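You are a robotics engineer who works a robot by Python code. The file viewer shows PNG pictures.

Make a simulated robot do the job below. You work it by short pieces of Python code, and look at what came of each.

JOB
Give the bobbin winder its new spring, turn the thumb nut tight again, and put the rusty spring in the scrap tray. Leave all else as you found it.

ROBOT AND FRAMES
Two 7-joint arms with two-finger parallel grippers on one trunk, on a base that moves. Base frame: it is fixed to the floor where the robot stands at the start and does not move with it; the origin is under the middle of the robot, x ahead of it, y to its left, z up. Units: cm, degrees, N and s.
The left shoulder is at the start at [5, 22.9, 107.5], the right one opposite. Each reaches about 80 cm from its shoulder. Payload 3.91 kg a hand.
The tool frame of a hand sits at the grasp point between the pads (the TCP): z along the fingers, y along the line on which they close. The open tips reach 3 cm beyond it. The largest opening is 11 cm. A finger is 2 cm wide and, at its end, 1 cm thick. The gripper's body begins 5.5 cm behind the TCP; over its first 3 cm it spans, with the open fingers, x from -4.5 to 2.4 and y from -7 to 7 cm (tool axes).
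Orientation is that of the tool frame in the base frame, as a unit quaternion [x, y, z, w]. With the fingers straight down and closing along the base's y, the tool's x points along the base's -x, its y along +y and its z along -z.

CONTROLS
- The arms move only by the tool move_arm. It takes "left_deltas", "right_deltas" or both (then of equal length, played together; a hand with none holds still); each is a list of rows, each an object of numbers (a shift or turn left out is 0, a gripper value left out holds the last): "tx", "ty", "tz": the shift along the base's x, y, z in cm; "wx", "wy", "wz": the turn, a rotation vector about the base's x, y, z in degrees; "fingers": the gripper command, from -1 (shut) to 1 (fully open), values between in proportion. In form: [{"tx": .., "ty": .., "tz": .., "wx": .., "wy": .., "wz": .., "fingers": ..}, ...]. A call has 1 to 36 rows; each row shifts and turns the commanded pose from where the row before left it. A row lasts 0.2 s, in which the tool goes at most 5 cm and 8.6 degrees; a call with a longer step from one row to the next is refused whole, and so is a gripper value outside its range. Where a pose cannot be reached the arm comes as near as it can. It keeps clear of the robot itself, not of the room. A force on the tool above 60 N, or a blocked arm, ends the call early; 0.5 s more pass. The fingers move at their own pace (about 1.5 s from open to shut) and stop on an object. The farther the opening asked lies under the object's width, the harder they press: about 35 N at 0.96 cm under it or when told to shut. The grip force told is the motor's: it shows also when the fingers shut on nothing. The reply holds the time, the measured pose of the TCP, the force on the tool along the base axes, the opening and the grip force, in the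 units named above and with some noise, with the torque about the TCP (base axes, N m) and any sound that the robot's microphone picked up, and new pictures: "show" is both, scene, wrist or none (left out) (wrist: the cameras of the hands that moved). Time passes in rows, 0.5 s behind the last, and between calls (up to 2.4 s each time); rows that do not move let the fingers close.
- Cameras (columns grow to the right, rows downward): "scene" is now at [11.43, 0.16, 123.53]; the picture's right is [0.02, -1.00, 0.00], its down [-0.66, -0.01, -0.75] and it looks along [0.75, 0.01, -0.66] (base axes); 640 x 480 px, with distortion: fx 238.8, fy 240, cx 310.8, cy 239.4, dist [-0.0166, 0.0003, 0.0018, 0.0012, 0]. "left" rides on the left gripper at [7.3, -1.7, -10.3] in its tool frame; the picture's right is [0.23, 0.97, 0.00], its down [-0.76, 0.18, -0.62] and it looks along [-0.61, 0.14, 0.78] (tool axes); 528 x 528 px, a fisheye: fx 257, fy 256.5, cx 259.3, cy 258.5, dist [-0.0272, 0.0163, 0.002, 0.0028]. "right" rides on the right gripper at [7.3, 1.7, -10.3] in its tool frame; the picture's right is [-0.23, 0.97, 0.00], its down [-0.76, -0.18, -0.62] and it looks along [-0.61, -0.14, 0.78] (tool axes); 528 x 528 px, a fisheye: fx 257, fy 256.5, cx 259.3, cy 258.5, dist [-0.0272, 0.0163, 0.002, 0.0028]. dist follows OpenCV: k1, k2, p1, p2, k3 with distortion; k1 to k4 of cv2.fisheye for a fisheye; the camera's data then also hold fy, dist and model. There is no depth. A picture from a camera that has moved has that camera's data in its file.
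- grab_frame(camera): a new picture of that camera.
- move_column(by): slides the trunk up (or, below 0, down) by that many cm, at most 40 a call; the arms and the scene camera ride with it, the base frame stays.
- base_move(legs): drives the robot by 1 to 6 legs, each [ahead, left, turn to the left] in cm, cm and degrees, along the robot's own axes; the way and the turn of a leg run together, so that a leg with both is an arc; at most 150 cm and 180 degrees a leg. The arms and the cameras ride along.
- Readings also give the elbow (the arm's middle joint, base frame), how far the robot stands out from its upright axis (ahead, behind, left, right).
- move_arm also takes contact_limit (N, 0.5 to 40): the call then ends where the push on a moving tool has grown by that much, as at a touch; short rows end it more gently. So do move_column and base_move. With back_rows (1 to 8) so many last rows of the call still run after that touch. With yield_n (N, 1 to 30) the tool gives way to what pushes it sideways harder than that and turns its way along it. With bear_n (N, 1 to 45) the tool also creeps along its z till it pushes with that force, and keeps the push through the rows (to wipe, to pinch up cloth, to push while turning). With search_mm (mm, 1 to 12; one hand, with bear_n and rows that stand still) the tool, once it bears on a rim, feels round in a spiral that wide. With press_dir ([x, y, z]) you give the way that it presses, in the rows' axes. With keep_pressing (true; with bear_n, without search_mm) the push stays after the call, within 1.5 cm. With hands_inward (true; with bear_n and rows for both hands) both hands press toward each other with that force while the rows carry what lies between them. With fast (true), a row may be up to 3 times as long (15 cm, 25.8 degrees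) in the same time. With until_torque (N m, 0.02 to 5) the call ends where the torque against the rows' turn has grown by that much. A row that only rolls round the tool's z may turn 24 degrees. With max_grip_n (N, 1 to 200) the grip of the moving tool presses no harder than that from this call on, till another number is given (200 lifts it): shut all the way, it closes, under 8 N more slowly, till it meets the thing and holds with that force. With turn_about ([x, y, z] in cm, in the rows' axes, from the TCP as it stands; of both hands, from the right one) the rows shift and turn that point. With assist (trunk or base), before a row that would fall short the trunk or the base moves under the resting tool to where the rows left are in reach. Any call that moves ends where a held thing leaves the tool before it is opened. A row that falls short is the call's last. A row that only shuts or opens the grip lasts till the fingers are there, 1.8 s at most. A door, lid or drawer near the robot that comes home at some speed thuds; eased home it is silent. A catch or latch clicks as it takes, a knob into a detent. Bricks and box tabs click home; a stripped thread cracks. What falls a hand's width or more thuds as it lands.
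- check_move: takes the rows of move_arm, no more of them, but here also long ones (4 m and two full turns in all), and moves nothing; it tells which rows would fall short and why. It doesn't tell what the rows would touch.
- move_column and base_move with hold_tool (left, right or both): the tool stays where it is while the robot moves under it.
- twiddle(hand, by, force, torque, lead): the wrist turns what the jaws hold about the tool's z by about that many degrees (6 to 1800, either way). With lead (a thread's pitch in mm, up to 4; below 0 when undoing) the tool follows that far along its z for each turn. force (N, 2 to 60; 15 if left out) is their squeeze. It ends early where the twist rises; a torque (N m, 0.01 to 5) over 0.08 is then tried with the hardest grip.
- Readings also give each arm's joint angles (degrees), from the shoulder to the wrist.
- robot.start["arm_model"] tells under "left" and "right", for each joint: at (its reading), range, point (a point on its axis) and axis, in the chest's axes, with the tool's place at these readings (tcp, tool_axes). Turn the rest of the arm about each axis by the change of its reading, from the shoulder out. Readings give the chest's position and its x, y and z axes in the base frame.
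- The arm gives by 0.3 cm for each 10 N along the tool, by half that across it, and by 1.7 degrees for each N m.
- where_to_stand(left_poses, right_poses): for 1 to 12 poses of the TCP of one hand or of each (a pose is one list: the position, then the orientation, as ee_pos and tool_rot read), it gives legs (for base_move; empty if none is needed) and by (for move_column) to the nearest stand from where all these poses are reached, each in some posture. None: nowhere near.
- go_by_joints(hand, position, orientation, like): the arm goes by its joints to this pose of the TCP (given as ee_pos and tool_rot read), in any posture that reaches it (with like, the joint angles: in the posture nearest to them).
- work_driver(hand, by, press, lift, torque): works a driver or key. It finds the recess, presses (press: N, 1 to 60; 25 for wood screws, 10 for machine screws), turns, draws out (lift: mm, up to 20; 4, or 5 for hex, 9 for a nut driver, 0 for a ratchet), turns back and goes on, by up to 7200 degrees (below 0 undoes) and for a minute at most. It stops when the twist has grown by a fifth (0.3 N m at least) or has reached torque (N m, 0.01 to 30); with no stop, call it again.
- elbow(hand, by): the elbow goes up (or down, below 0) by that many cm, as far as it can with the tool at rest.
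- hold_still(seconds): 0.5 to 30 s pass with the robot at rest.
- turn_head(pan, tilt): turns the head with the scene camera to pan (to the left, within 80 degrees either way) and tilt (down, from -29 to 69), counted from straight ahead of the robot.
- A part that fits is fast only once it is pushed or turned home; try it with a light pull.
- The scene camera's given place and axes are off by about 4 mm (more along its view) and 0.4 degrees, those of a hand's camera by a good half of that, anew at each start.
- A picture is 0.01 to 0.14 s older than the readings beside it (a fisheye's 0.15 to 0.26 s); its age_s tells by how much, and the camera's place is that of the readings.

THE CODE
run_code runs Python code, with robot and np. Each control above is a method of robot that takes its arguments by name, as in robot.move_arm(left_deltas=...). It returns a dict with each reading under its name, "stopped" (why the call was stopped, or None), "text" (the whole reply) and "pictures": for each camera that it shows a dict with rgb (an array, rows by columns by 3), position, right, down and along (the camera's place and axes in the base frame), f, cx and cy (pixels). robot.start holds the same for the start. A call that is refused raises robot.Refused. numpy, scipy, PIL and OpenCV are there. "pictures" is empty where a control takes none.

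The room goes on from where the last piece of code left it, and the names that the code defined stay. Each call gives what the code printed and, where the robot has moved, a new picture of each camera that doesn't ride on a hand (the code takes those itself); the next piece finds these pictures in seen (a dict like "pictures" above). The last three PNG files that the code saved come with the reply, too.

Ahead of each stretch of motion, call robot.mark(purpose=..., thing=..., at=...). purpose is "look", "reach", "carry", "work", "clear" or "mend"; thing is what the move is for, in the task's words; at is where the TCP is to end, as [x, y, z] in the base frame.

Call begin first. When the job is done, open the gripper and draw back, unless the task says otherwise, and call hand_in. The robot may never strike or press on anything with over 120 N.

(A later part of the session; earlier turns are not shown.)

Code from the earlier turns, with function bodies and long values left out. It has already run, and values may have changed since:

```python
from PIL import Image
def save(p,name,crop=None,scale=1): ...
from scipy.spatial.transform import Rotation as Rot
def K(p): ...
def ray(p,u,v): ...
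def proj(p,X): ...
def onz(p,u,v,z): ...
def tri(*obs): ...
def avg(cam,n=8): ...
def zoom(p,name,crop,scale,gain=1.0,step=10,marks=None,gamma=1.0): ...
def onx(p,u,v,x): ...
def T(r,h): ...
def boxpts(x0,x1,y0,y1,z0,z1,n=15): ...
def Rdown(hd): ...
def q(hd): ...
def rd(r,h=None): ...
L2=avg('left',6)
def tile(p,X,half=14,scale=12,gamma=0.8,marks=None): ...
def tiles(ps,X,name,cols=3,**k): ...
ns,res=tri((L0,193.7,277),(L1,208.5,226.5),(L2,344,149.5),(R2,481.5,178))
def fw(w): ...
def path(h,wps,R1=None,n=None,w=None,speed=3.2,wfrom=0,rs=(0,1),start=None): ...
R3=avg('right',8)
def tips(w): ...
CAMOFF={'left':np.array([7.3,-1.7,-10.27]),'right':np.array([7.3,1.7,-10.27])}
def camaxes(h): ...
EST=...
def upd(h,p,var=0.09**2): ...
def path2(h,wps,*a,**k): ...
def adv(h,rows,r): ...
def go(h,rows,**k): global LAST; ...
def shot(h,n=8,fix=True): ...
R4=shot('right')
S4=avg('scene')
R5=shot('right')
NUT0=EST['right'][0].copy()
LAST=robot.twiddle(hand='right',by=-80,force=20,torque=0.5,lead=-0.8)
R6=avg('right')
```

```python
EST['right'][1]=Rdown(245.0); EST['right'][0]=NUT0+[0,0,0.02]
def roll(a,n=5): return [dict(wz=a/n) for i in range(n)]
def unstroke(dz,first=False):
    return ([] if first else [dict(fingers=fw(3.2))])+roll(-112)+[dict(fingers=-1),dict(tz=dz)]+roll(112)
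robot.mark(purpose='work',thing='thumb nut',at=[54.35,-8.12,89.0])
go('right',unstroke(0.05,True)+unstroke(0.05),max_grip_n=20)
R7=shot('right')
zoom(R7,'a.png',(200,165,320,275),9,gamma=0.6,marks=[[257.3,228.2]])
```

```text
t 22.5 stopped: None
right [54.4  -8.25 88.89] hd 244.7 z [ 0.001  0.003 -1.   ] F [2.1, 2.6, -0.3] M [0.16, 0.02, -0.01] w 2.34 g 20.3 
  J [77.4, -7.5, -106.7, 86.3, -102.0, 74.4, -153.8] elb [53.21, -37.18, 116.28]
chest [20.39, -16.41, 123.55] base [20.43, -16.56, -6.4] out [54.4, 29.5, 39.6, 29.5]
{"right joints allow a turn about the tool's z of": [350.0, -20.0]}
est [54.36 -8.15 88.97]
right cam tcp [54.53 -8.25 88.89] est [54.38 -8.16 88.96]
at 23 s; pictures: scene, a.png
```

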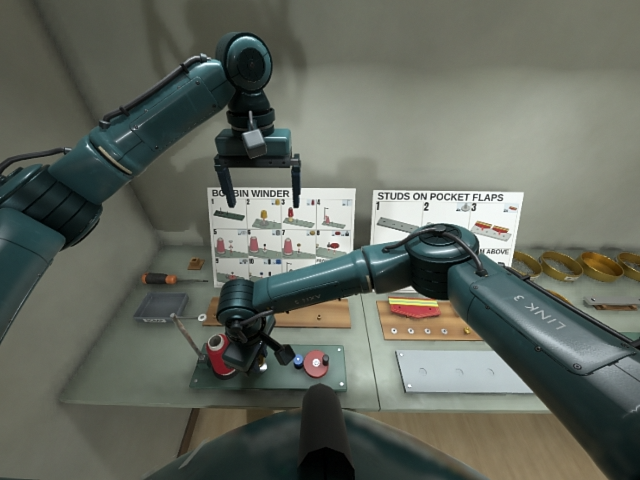

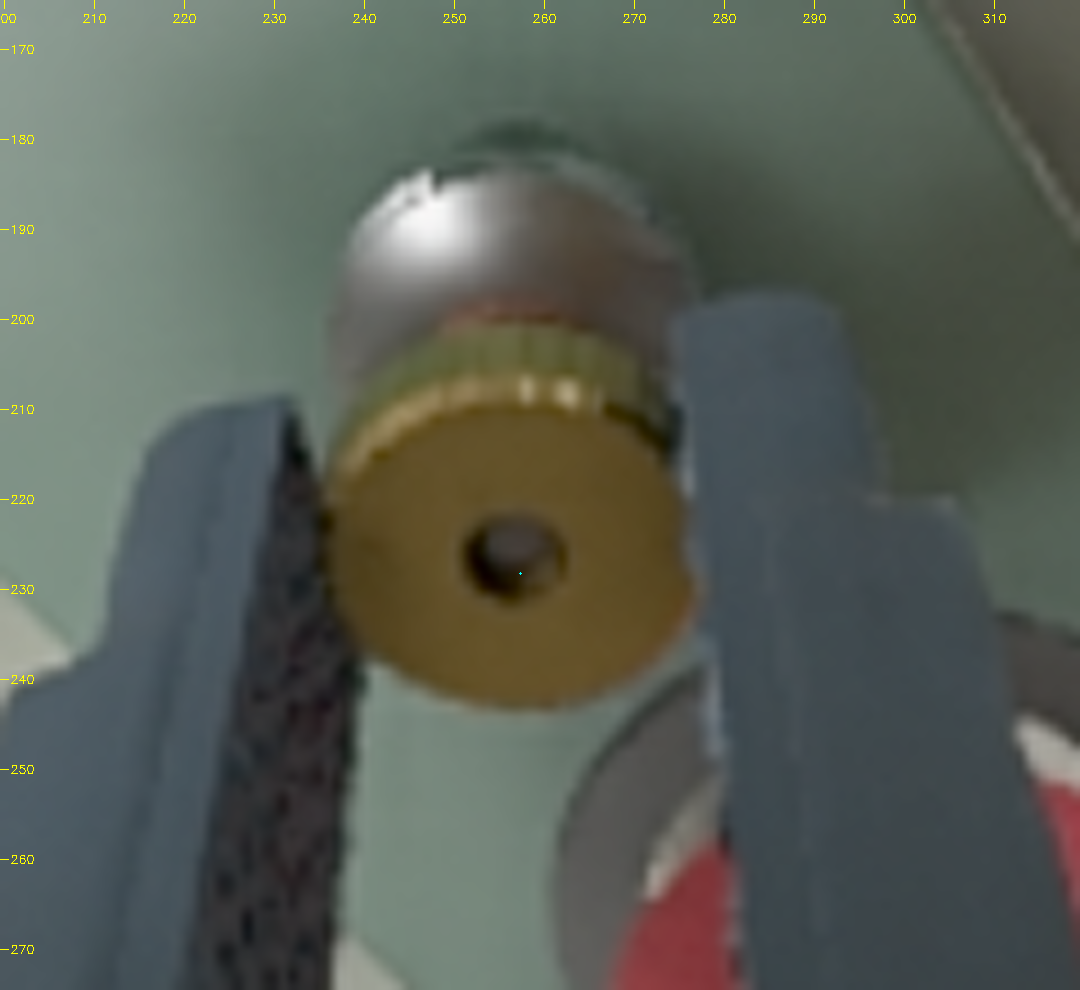

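```python
TURNED=304
def goq(h,rows,**k):
    global LAST
    LAST=robot.move_arm(**{h+'_deltas':rows},**k); adv(h,rows,LAST); return LAST
def brief(r,h='right'):
    snd={k:v for k,v in r.items() if 'sound' in k or 'heard' in k}
    print(r['t'],r['stopped'],r[h+'_ee_pos'],'F',r[h+'_contact_force'],r.get(h+'_mean force'),'M',r[h+'_torque'],'w',r[h+'_gripper_width'],snd)
PULL=0.13
def unstroke(back):
    return [dict(fingers=fw(3.2))]+roll(-116)+[dict(tz=-back),dict(fingers=-1)]+roll(116)+[dict(tz=PULL+0.028)]
back=0.04
robot.mark(purpose='work',thing='thumb nut',at=[54.35,-8.12,89.2])
for i in range(4):
    r=goq('right',unstroke(back),max_grip_n=20); back=PULL; TURNED+=116; brief(r)
    if r['stopped'] or r['right_contact_force'][2]>-1.5: break
R8=shot('right')
zoom(R8,'a.png',(200,165,320,275),9,gamma=0.6,marks=[[257.3,228.2]])
```

```text
26.5 None [54.43, -8.2, 88.85] F [2.8, 5.0, -4.4] None M [0.09, -0.04, -0.01] w 2.38 {}
31.1 None [54.46, -8.21, 88.9] F [3.1, 2.2, -4.5] None M [0.05, -0.04, -0.06] w 2.39 {}
35.5 None [54.45, -8.19, 89.15] F [2.4, 2.1, -0.5] None M [0.11, 0.05, -0.03] w 2.39 {}
right cam tcp [54.55 -8.23 89.05] est [54.42 -8.18 89.09]
at 35 s; pictures: scene, a.png
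```

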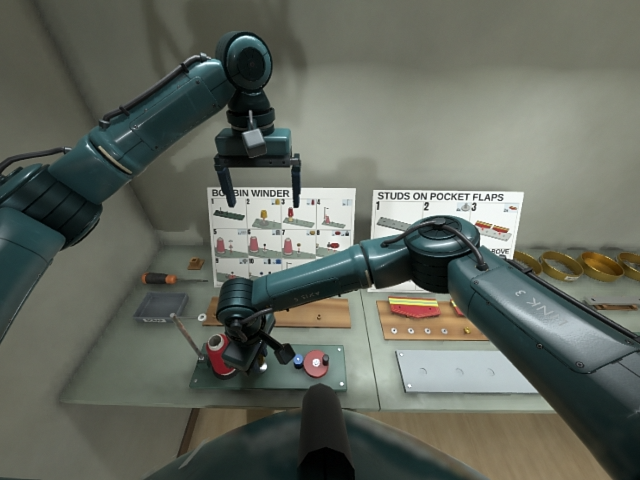

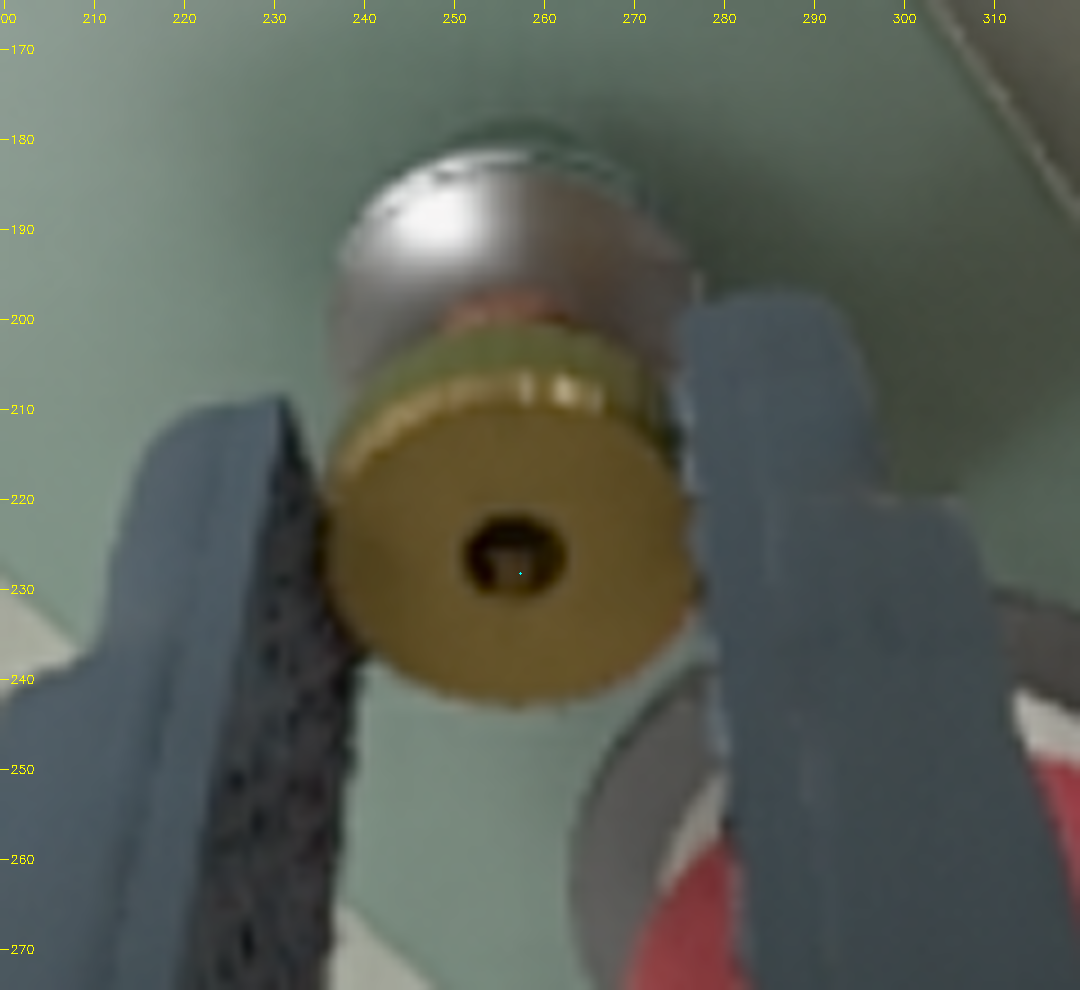

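```python
NUTFREE=EST['right'][0].copy(); print(NUTFREE,TURNED)
robot.mark(purpose='carry',thing='thumb nut',at=[54.45,-8.15,91.1])
go('right',[dict(tx=0.03,ty=0.04,tz=0.15),dict(tz=0.2),dict(tz=0.3),dict(tz=0.4),dict(tz=0.45),dict(tz=0.5)],contact_limit=6)
R9=shot('right'); S9=avg('scene')
zoom(R9,'a.png',(200,150,320,260),9,gamma=0.6,marks=[[257.3,228.2]])
```

```text
[54.41606791 -8.17997357 89.08918915] 652
t 36.6 stopped: stopped in row 3 (right hand): the force on the tool changed by as much as was asked; the commanded pose now lies on the row's line, as far along as the tool got
right [54.45 -8.2  89.18] hd 244.9 z [-0.001 -0.003 -1.   ] F [2.4, 1.8, -0.2] M [0.0, -0.03, 0.02] w 2.39 g 20.6 
  J [79.8, -8.3, -108.7, 86.3, -99.4, 72.5, -153.6] elb [53.21, -36.65, 117.63]
chest [20.45, -16.39, 123.55] base [20.43, -16.56, -6.4] out [54.4, 29.5, 39.6, 29.5]
{"right joints allow a turn about the tool's z of": [350.0, -20.0], 'stopped in row 3 (right hand)': "the force on the tool changed by as much as was asked; the commanded pose now lies on the row's line, as far along as the tool got"}
est [54.45 -8.2  89.18]
right cam tcp [54.56 -8.17 89.14] est [54.5  -8.18 89.16]
at 37 s; pictures: scene, a.png
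```

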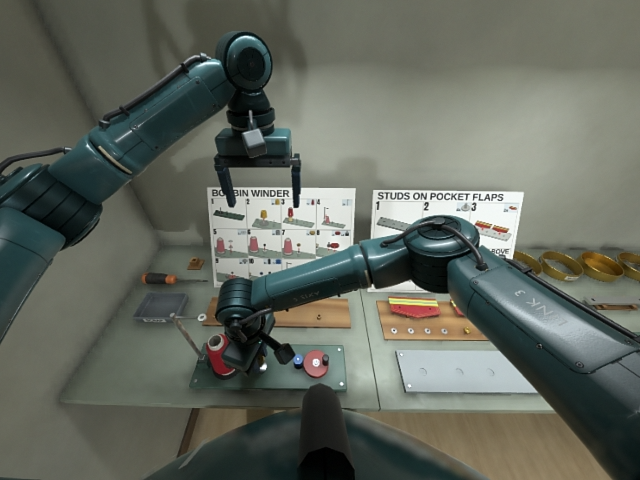

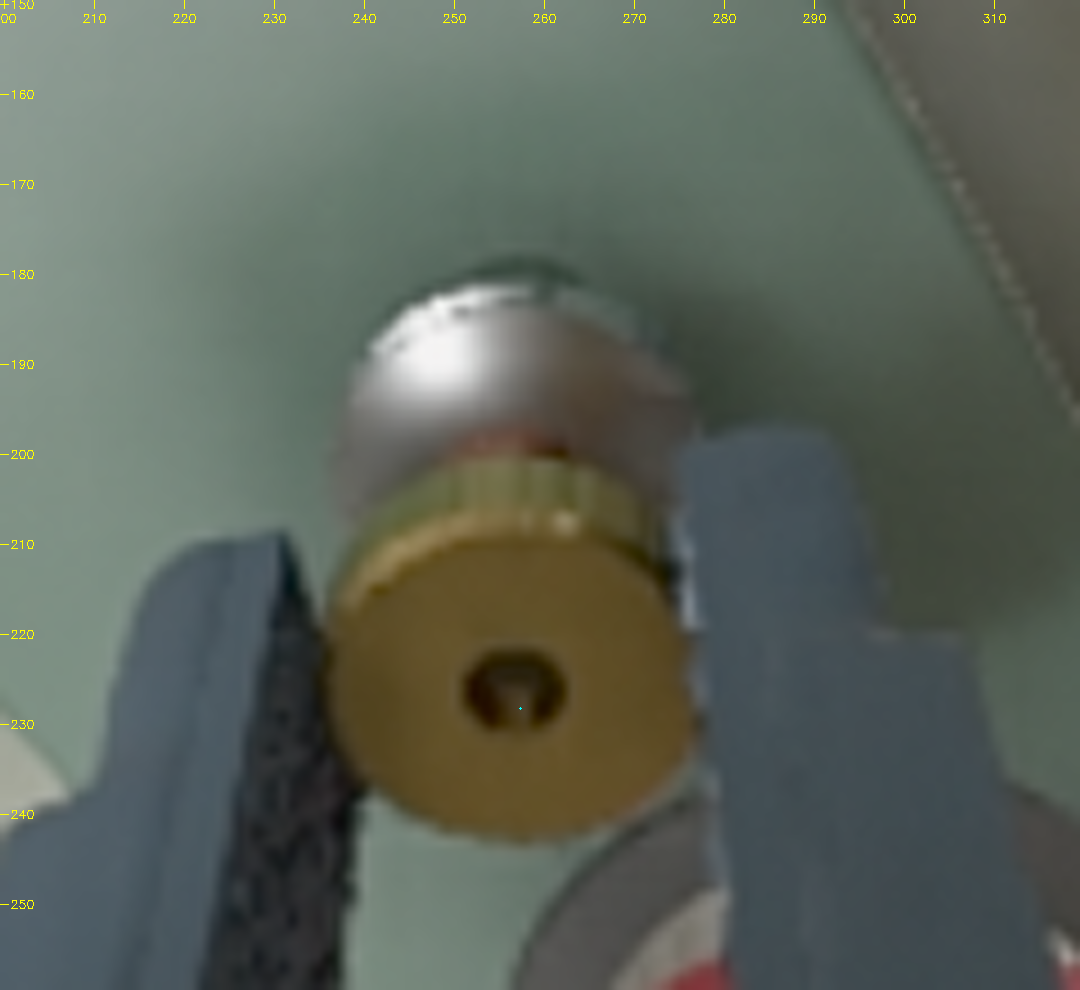

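```python
EST['right'][1]=Rdown(245.0)
PULL=0.2
def unstroke(back,a=114,b=114,dx=0,dy=0):
    return [dict(fingers=fw(3.2))]+roll(-a)+[dict(tz=-back,tx=dx,ty=dy),dict(fingers=-1)]+roll(b)+[dict(tz=PULL+0.026)]
robot.mark(purpose='work',thing='thumb nut',at=[54.45,-8.15,89.3])
for i in range(4):
    r=goq('right',unstroke(0.14,118) if i==0 else unstroke(PULL),max_grip_n=20); TURNED+=114; brief(r)
    if r['stopped'] or r['right_contact_force'][2]>-1.5: break
R10=shot('right')
zoom(R10,'a.png',(200,165,320,275),9,gamma=0.6,marks=[[257.3,228.2]])
```

```text
40.5 None [54.51, -8.19, 88.99] F [3.4, 0.4, -4.4] None M [0.03, -0.03, -0.05] w 2.41 {}
45.1 None [54.49, -8.23, 89.01] F [2.7, 1.4, -1.6] None M [0.05, -0.02, -0.04] w 2.41 {}
49.2 None [54.48, -8.24, 89.03] F [4.0, 1.3, -4.6] None M [0.04, -0.1, -0.01] w 2.37 {}
53.7 None [54.51, -8.18, 89.03] F [1.4, 2.7, -5.3] None M [0.09, 0.01, -0.05] w 2.33 {}
right cam tcp [54.54 -8.16 89.  ] est [54.51 -8.19 89.12]
at 54 s; pictures: scene, a.png
```

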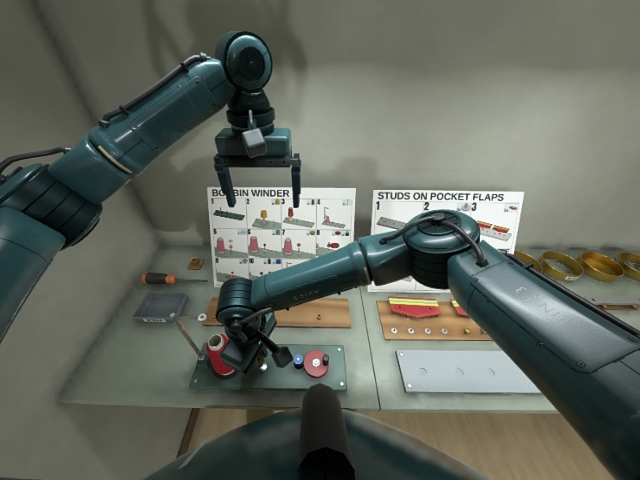

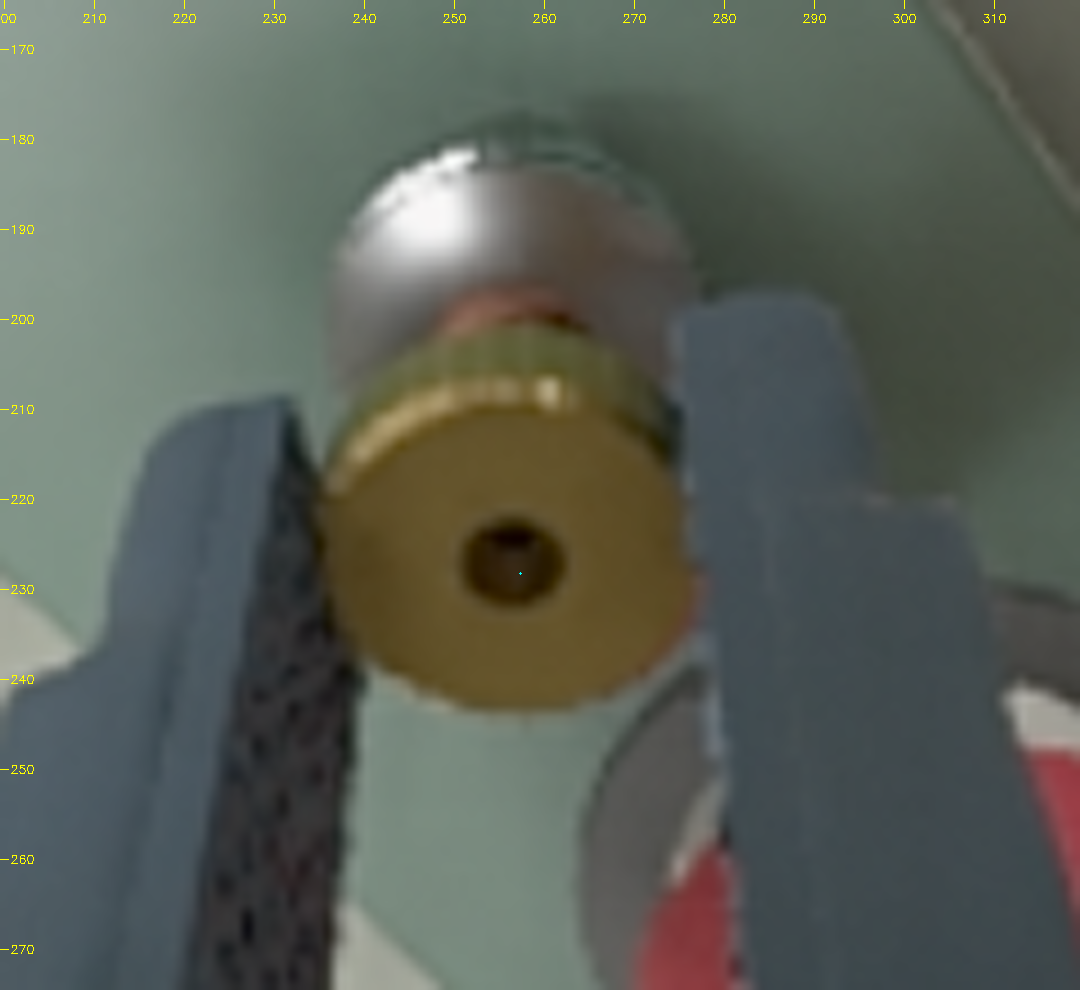

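```python
robot.mark(purpose='work',thing='thumb nut',at=[54.45,-8.15,89.4])
for i in range(6):
    r=goq('right',unstroke(PULL-0.005,dx=0.04 if i==0 else 0,dy=0.02 if i==0 else 0),max_grip_n=20); TURNED+=114; brief(r)
    if r['stopped'] or np.linalg.norm(r['right_contact_force'])<1.8: break
R11=shot('right');S11=avg('scene'); print(TURNED)
def strip(ps,name,crop=(228,170,286,252),scale=6,gamma=0.6):
    ts=[]
    for p in ps:
        zoom(p,'_t.bmp',crop,scale,gamma=gamma); ts.append(np.array(Image.open('_t.bmp')))
    Image.fromarray(np.hstack(ts)).save(name)
strip([R6,R8,R10,R11],'a.png',scale=7)
```

```text
58.2 None [54.55, -8.08, 89.0] F [0.9, -0.1, -4.0] None M [0.02, -0.01, -0.02] w 2.35 {}
62.7 None [54.55, -8.08, 89.18] F [2.6, 1.4, -3.7] None M [0.01, -0.02, -0.02] w 2.43 {}
67.3 None [54.51, -8.08, 89.13] F [0.1, 1.0, -4.3] None M [0.03, -0.02, -0.04] w 2.43 {}
72.3 None [54.46, -8.22, 89.44] F [-0.1, -0.6, -0.2] None M [0.0, -0.03, 0.0] w 2.36 {}
right cam tcp [54.55 -8.25 89.39] est [54.53 -8.16 89.26]
1564
at 72 s; pictures: scene, a.png
```

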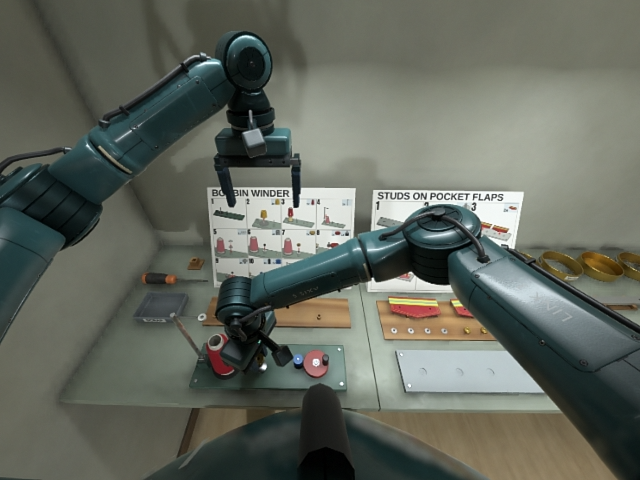

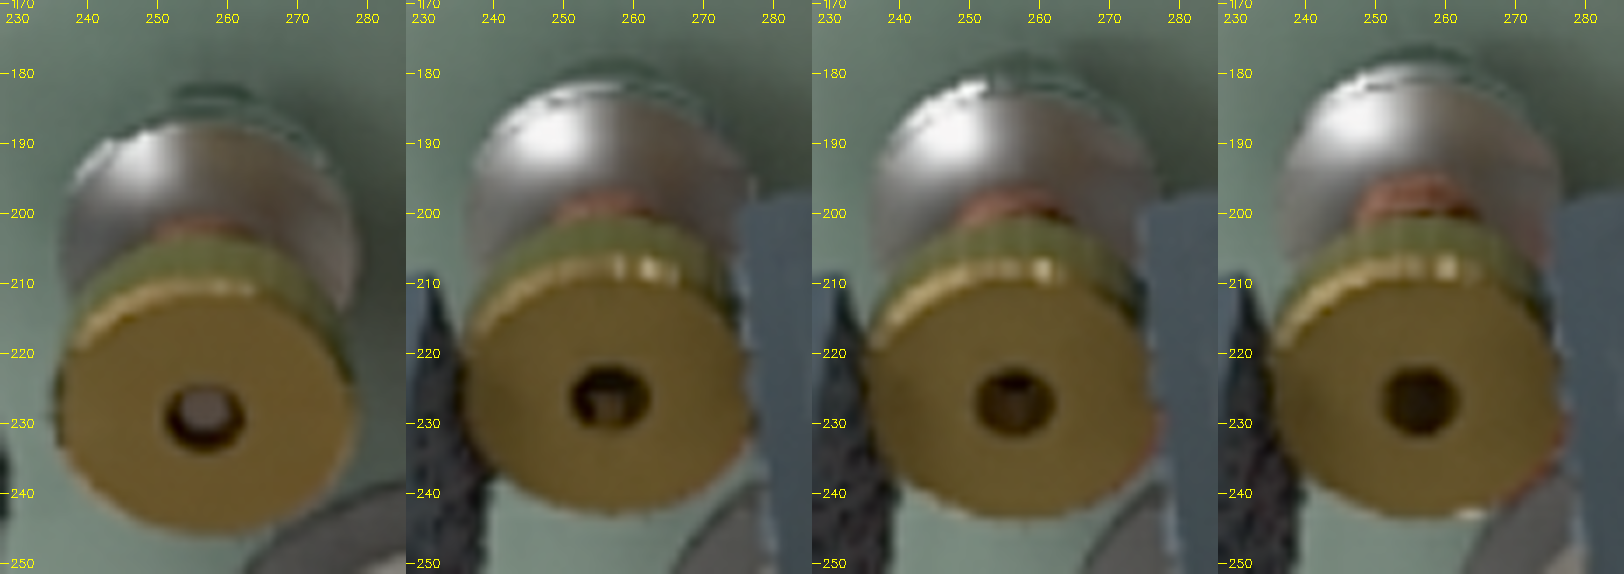

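```python
EST['right'][0]=np.array([54.51,-8.17,89.38]); NUTFREE=EST['right'][0].copy(); RNUT=EST['right'][1].copy(); JFREE=LAST['right_joint angles']; print(JFREE, LAST['right_tool_rot'])
robot.mark(purpose='carry',thing='thumb nut',at=[54.5,-8.17,92.4])
go('right',[dict(tz=0.2),dict(tz=0.3)]+[dict(tz=0.5)]*5,contact_limit=6)
R12=shot('right'); S12=avg('scene')
zoom(R12,'a.png',(200,140,320,250),9,gamma=0.6,marks=[[257.3,228.2]])
```

```text
[82.8, -9.1, -111.1, 86.6, -96.2, 69.6, -149.2] [-0.508, 0.862, 0.002, -0.001]
t 74.5 stopped: None
right [54.43 -8.2  92.33] hd 240.9 z [-0.002  0.003 -1.   ] F [-0.5, -0.3, -0.2] M [0.01, -0.01, 0.02] w 2.36 g 20.2 
  J [85.9, -8.2, -108.4, 89.1, -93.9, 72.0, -148.7] elb [53.57, -36.74, 120.74]
chest [20.42, -16.39, 123.52] base [20.43, -16.56, -6.4] out [54.4, 29.5, 39.6, 29.5]
{"right joints allow a turn about the tool's z of": [340.0, -20.0]}
est [54.5  -8.17 92.37]
right cam tcp [54.39 -8.3  92.42] est [54.49 -8.19 92.38]
at 75 s; pictures: scene, a.png
```

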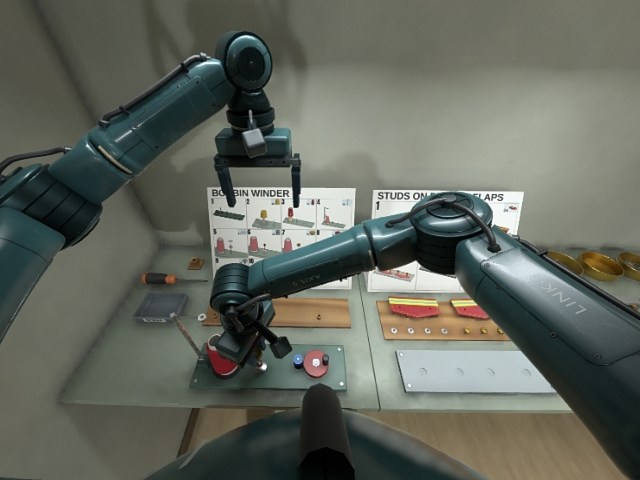

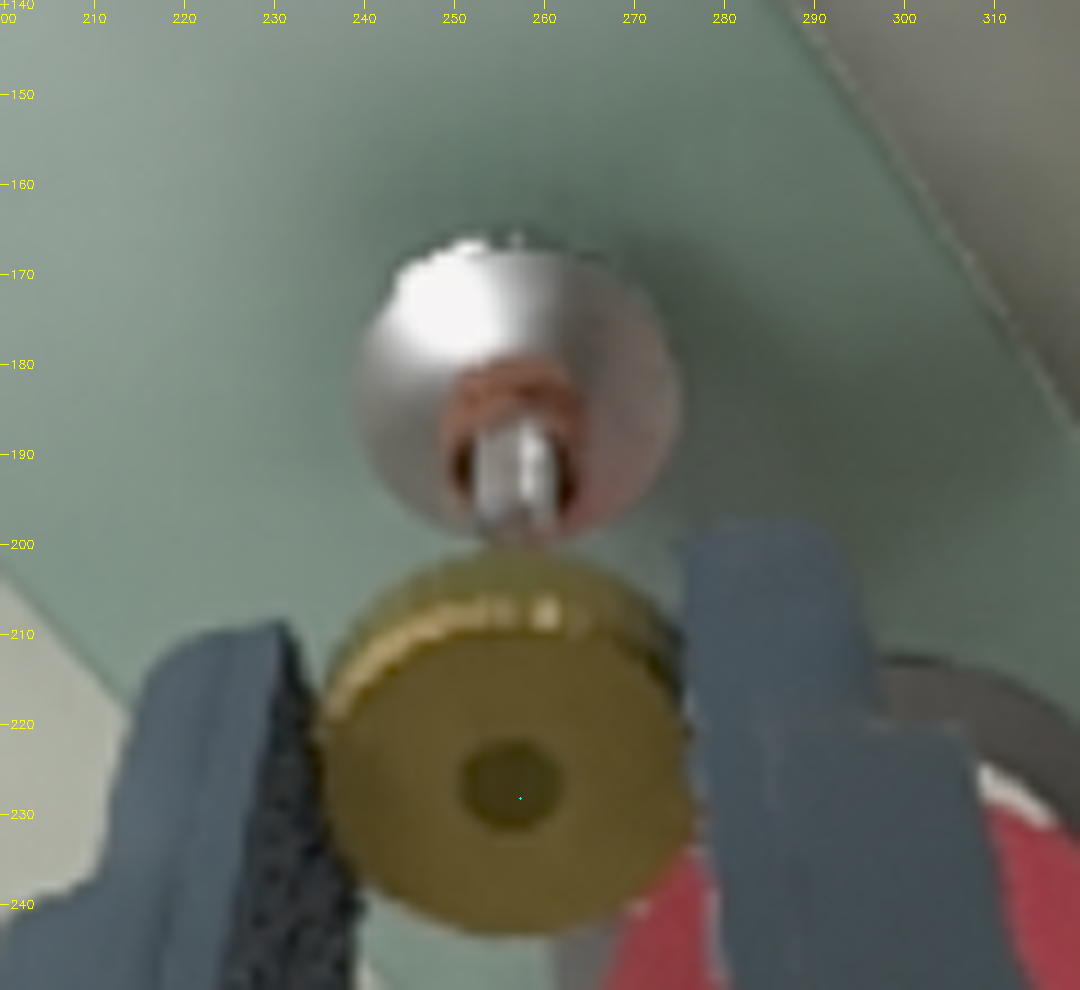

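```python
def both(l,r_,**k):
    global LAST
    n=max(len(l),len(r_)); l=l+[{}]*(n-len(l)); r_=r_+[{}]*(n-len(r_))
    c=robot.check_move(left_deltas=l,right_deltas=r_); print(c['text'])
    if 'every row is in reach' not in c['text']: return None
    LAST=robot.move_arm(left_deltas=l,right_deltas=r_,**k); adv('left',l,LAST); adv('right',r_,LAST); rd(LAST); return LAST
rr=path2('right',[[56.5,-14,94.2],[62,-29,94]],Rdown(178),n=13)
ll=[{}]*3+path2('left',[[57.5,-10.5,103],[54.4,-8.7,93.5]],Rdown(207),w=3.0,n=14)
robot.mark(purpose='reach',thing='rusty spring',at=[54.35,-8.15,87.8])
r=both(ll,rr)
if r:
    L13=shot('left');R13=shot('right')
    save(L13,'l.png',None,2);save(R13,'r.png',None,2)
    tiles([L13,R13],[54.35,-8.15,85.5],'a.png',cols=2,half=32,scale=10,marks=[[54.35,-8.15,z] for z in (84,85,86,87)])
```

```text
every row is in reach
t 78.4 stopped: None
left [54.43 -8.74 93.55] hd 207.1 z [-0.002  0.001 -1.   ] F [0.2, -0.6, 0.3] M [0.02, 0.0, 0.03] w 2.97 g 0.1 
  J [72.4, 39.3, -93.9, 124.1, 70.2, -85.5, 119.4] elb [53.5, 21.0, 115.44]
right [ 61.93 -29.13  93.85] hd 178.3 z [ 0.     0.002 -1.   ] F [-0.7, -0.5, 0.0] M [0.0, 0.04, -0.02] w 2.36 g 20.3 
  J [90.1, 26.4, -109.4, 101.2, -93.8, 71.0, -109.2] elb [49.68, -55.19, 122.8]
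chest [20.42, -16.41, 123.37] base [20.43, -16.56, -6.4] out [47.3, 29.5, 47.0, 41.4]
{"left joints allow a turn about the tool's z of": [300.0, -70.0], "right joints allow a turn about the tool's z of": [280.0, -60.0]}
left cam tcp [54.43 -8.69 93.44] est [54.42 -8.71 93.5 ]
right cam tcp [ 62.05 -29.21  93.92] est [ 61.99 -29.09  93.94]
at 78 s; pictures: scene, l.png, r.png, a.png
```

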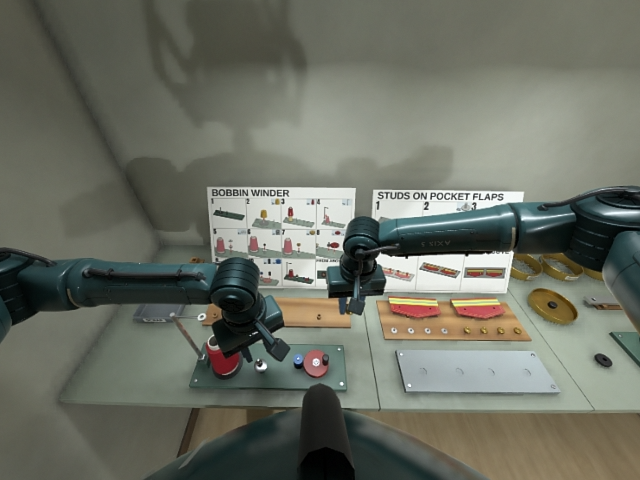

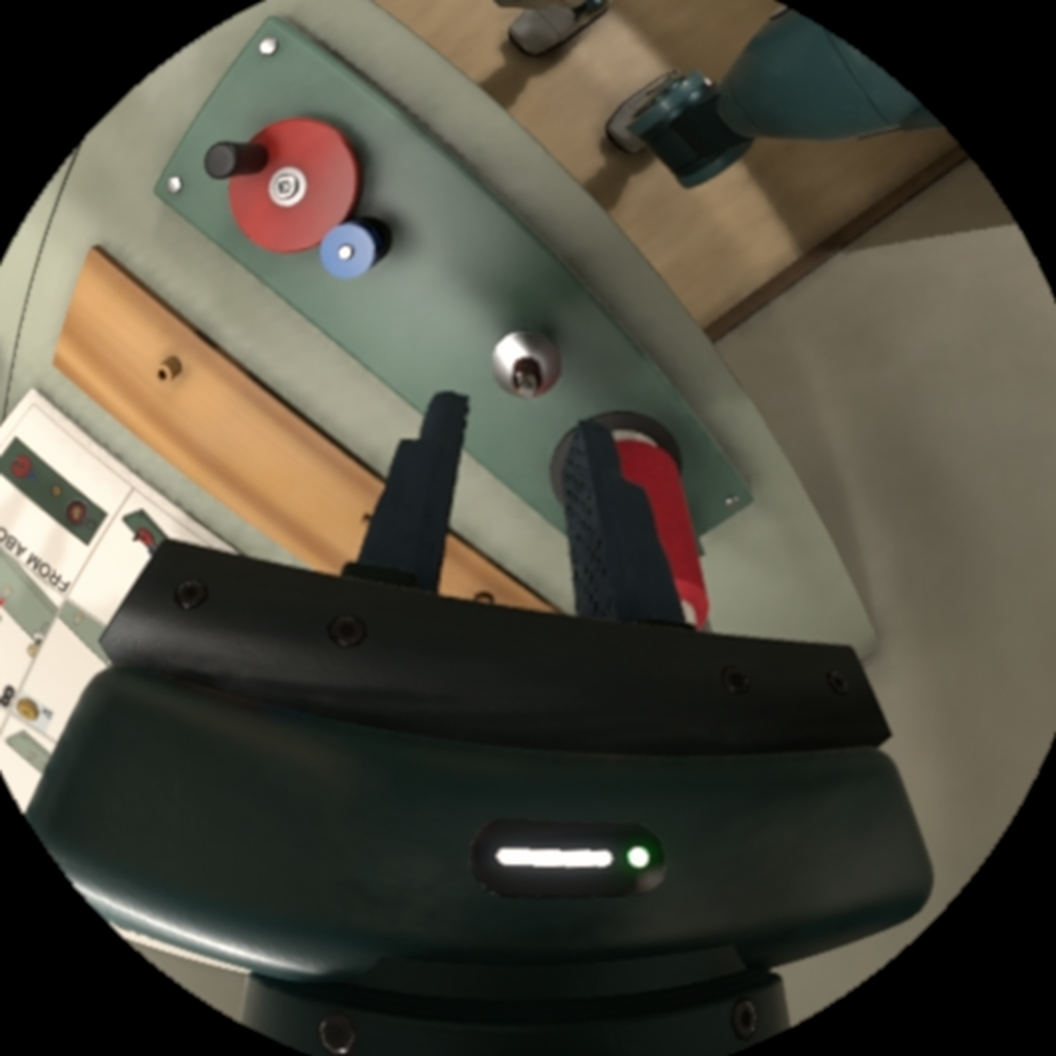

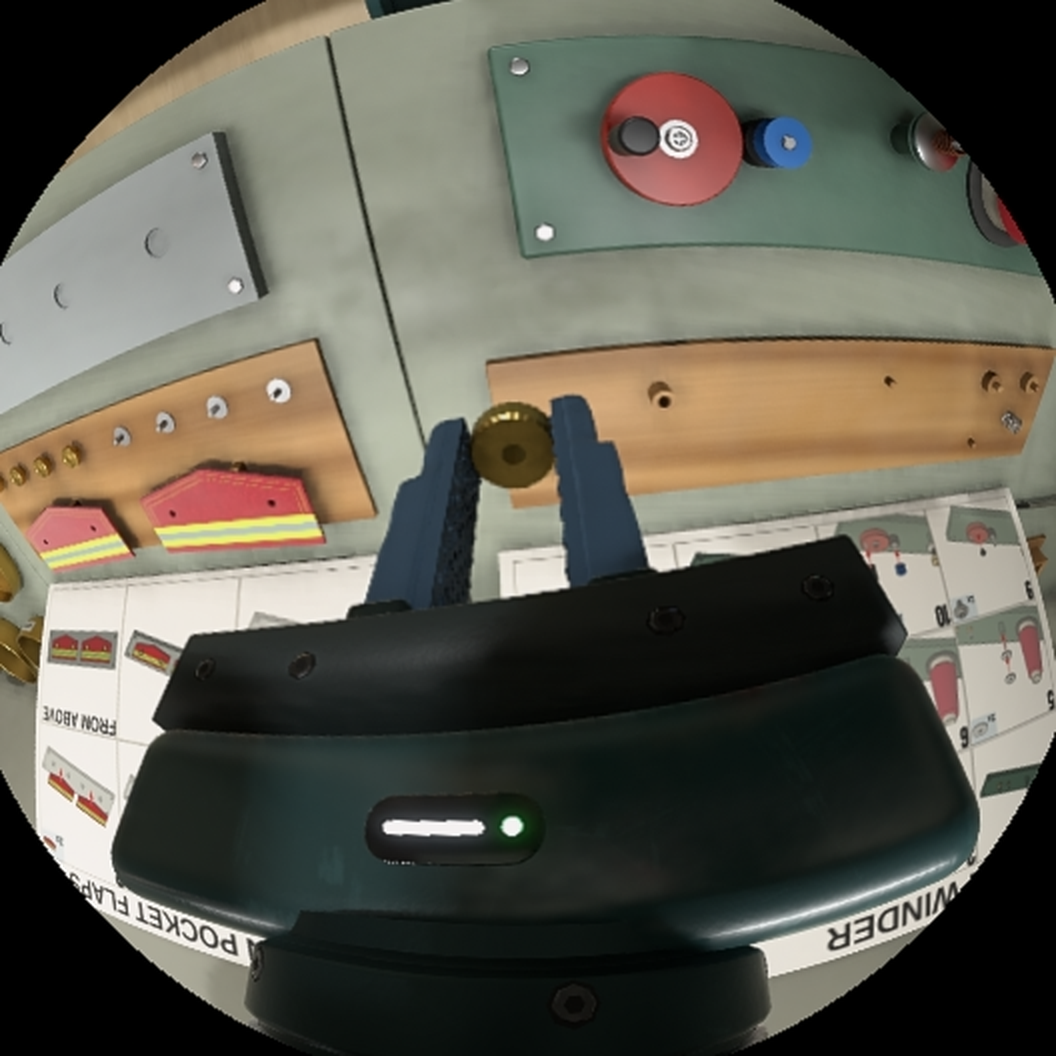

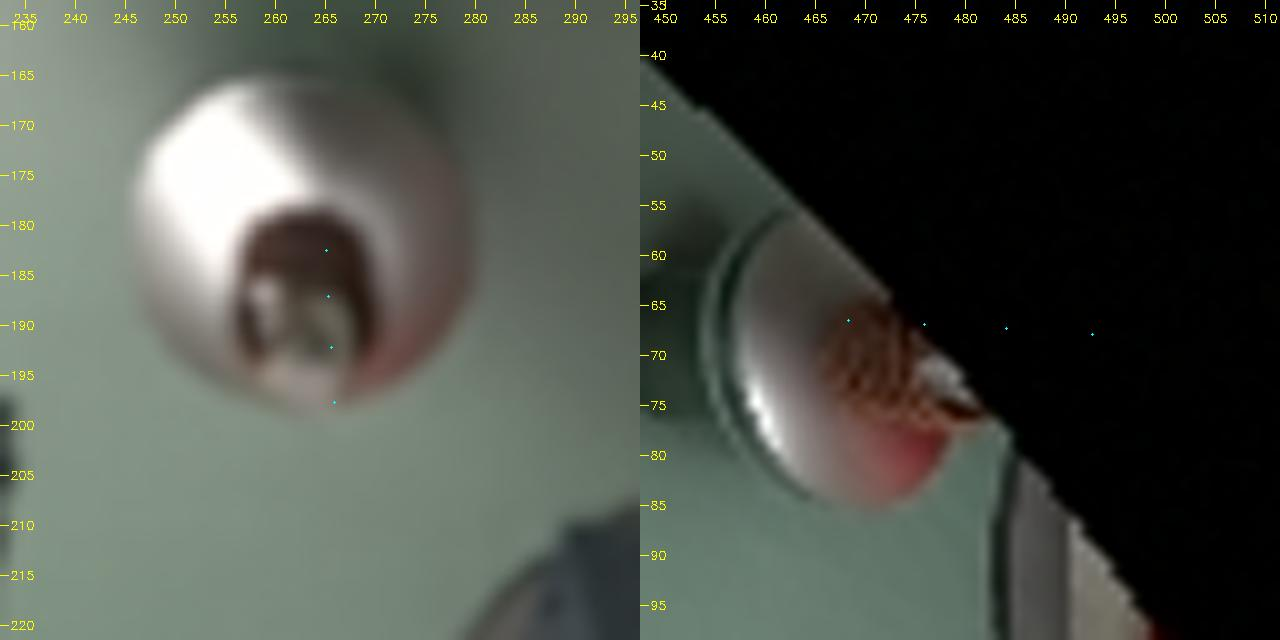

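```python
zoom(L13,'a.png',(170,160,350,320),6,gamma=0.45,marks=proj(L13,L13['tcp']+tips(2.97)@L13['R'].T))
def toolcam(p,h):
    q_=dict(p);q_['position']=CAMOFF[h].copy();q_['right'],q_['down'],q_['along']=camaxes(h);return q_
zoom(L2,'b.png',(90,170,440,330),4,gamma=0.45,step=20,marks=proj(toolcam(L2,'left'),tips(11)))
tiles([R13,R3],ns,'c.png',cols=2,half=16,scale=18,marks=[[ns[0],ns[1],z] for z in (81,82,83)])
```

```text
at 78 s; pictures: a.png, b.png, c.png
```

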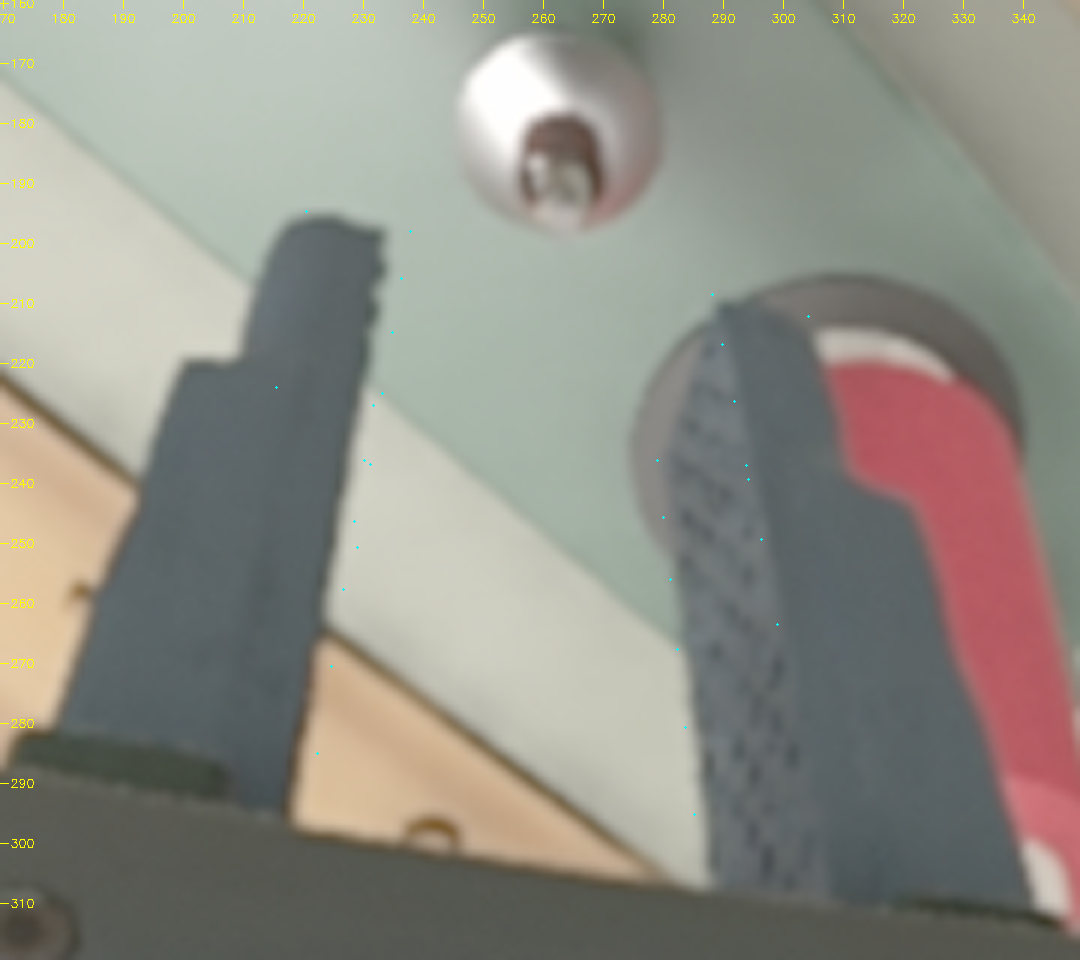

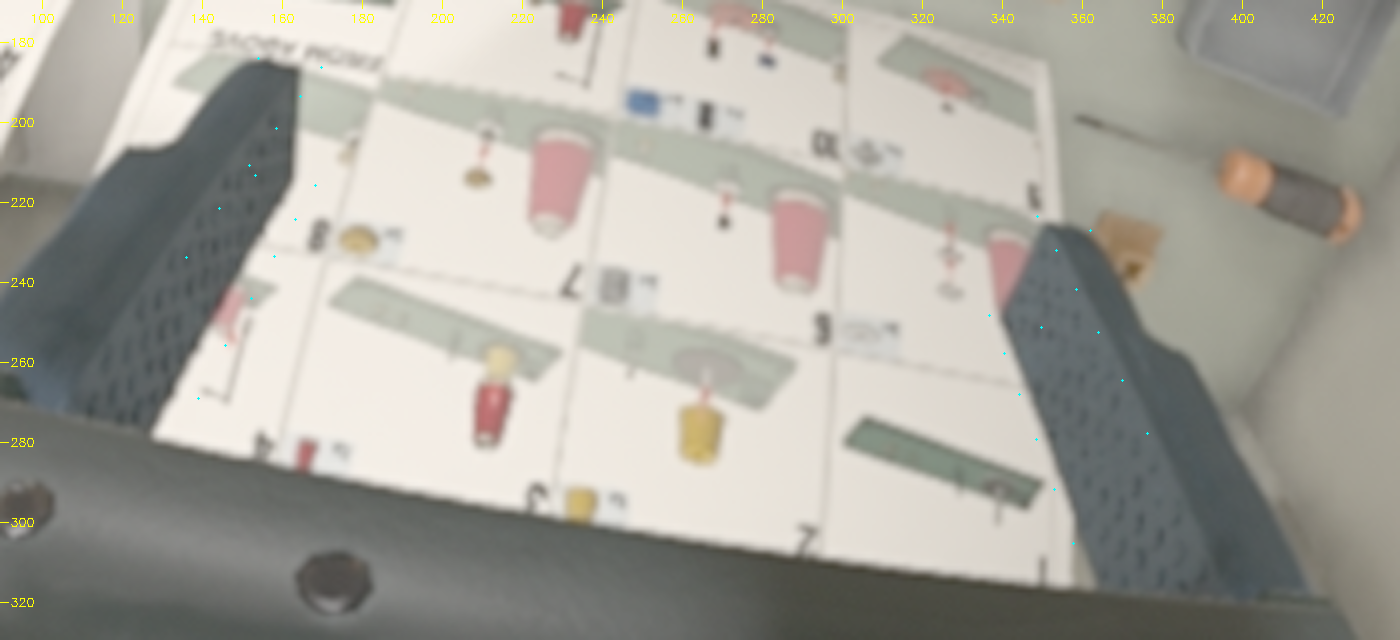

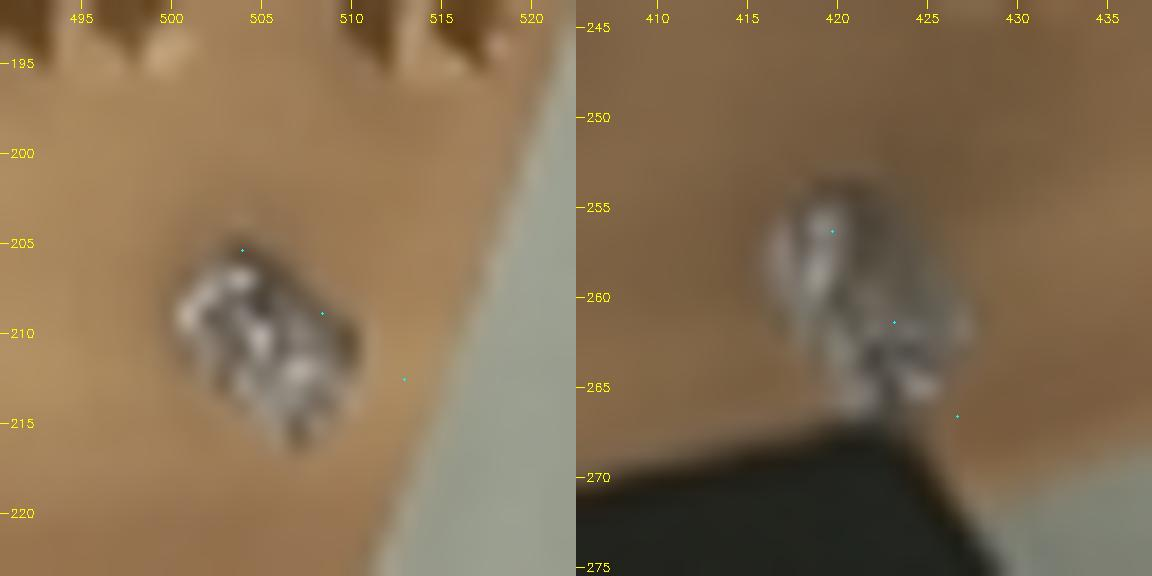

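```python
robot.mark(purpose='reach',thing='rusty spring',at=[54.41,-8.22,87.65])
go('left',path2('left',[[54.41,-8.27,90.5],[54.41,-8.22,87.65]],n=8,w=2.4),contact_limit=4)
L14=shot('left');R14=shot('right')
zoom(L14,'a.png',(205,165,325,275),9,gamma=0.6,marks=proj(L14,[L14['tcp']+[0,0,-z] for z in(0,1,2,3,4)]))
tiles([R14],[54.6,-8.15,84.5],'b.png',cols=1,half=32,scale=12,gamma=0.6,marks=[[54.41,-8.22,z] for z in (84,85,86,87)])
```

```text
t 81.3 stopped: None
left [54.34 -8.18 87.62] hd 207.0 z [-0.     0.002 -1.   ] F [-0.5, -0.5, 0.2] M [0.0, 0.03, 0.02] w 2.38 g 0.0 
  J [66.0, 39.1, -97.7, 119.0, 62.2, -79.9, 117.1] elb [52.81, 20.96, 112.78]
chest [20.42, -16.41, 123.37] base [20.43, -16.56, -6.4] out [47.3, 29.5, 47.0, 41.4]
{"left joints allow a turn about the tool's z of": [300.0, -60.0]}
est [54.39 -8.21 87.64]
left cam tcp [54.55 -8.27 87.63] est [54.43 -8.22 87.64]
right cam tcp [ 62.05 -29.21  93.92] est [ 62.   -29.12  93.93]
at 81 s; pictures: scene, a.png, b.png
```

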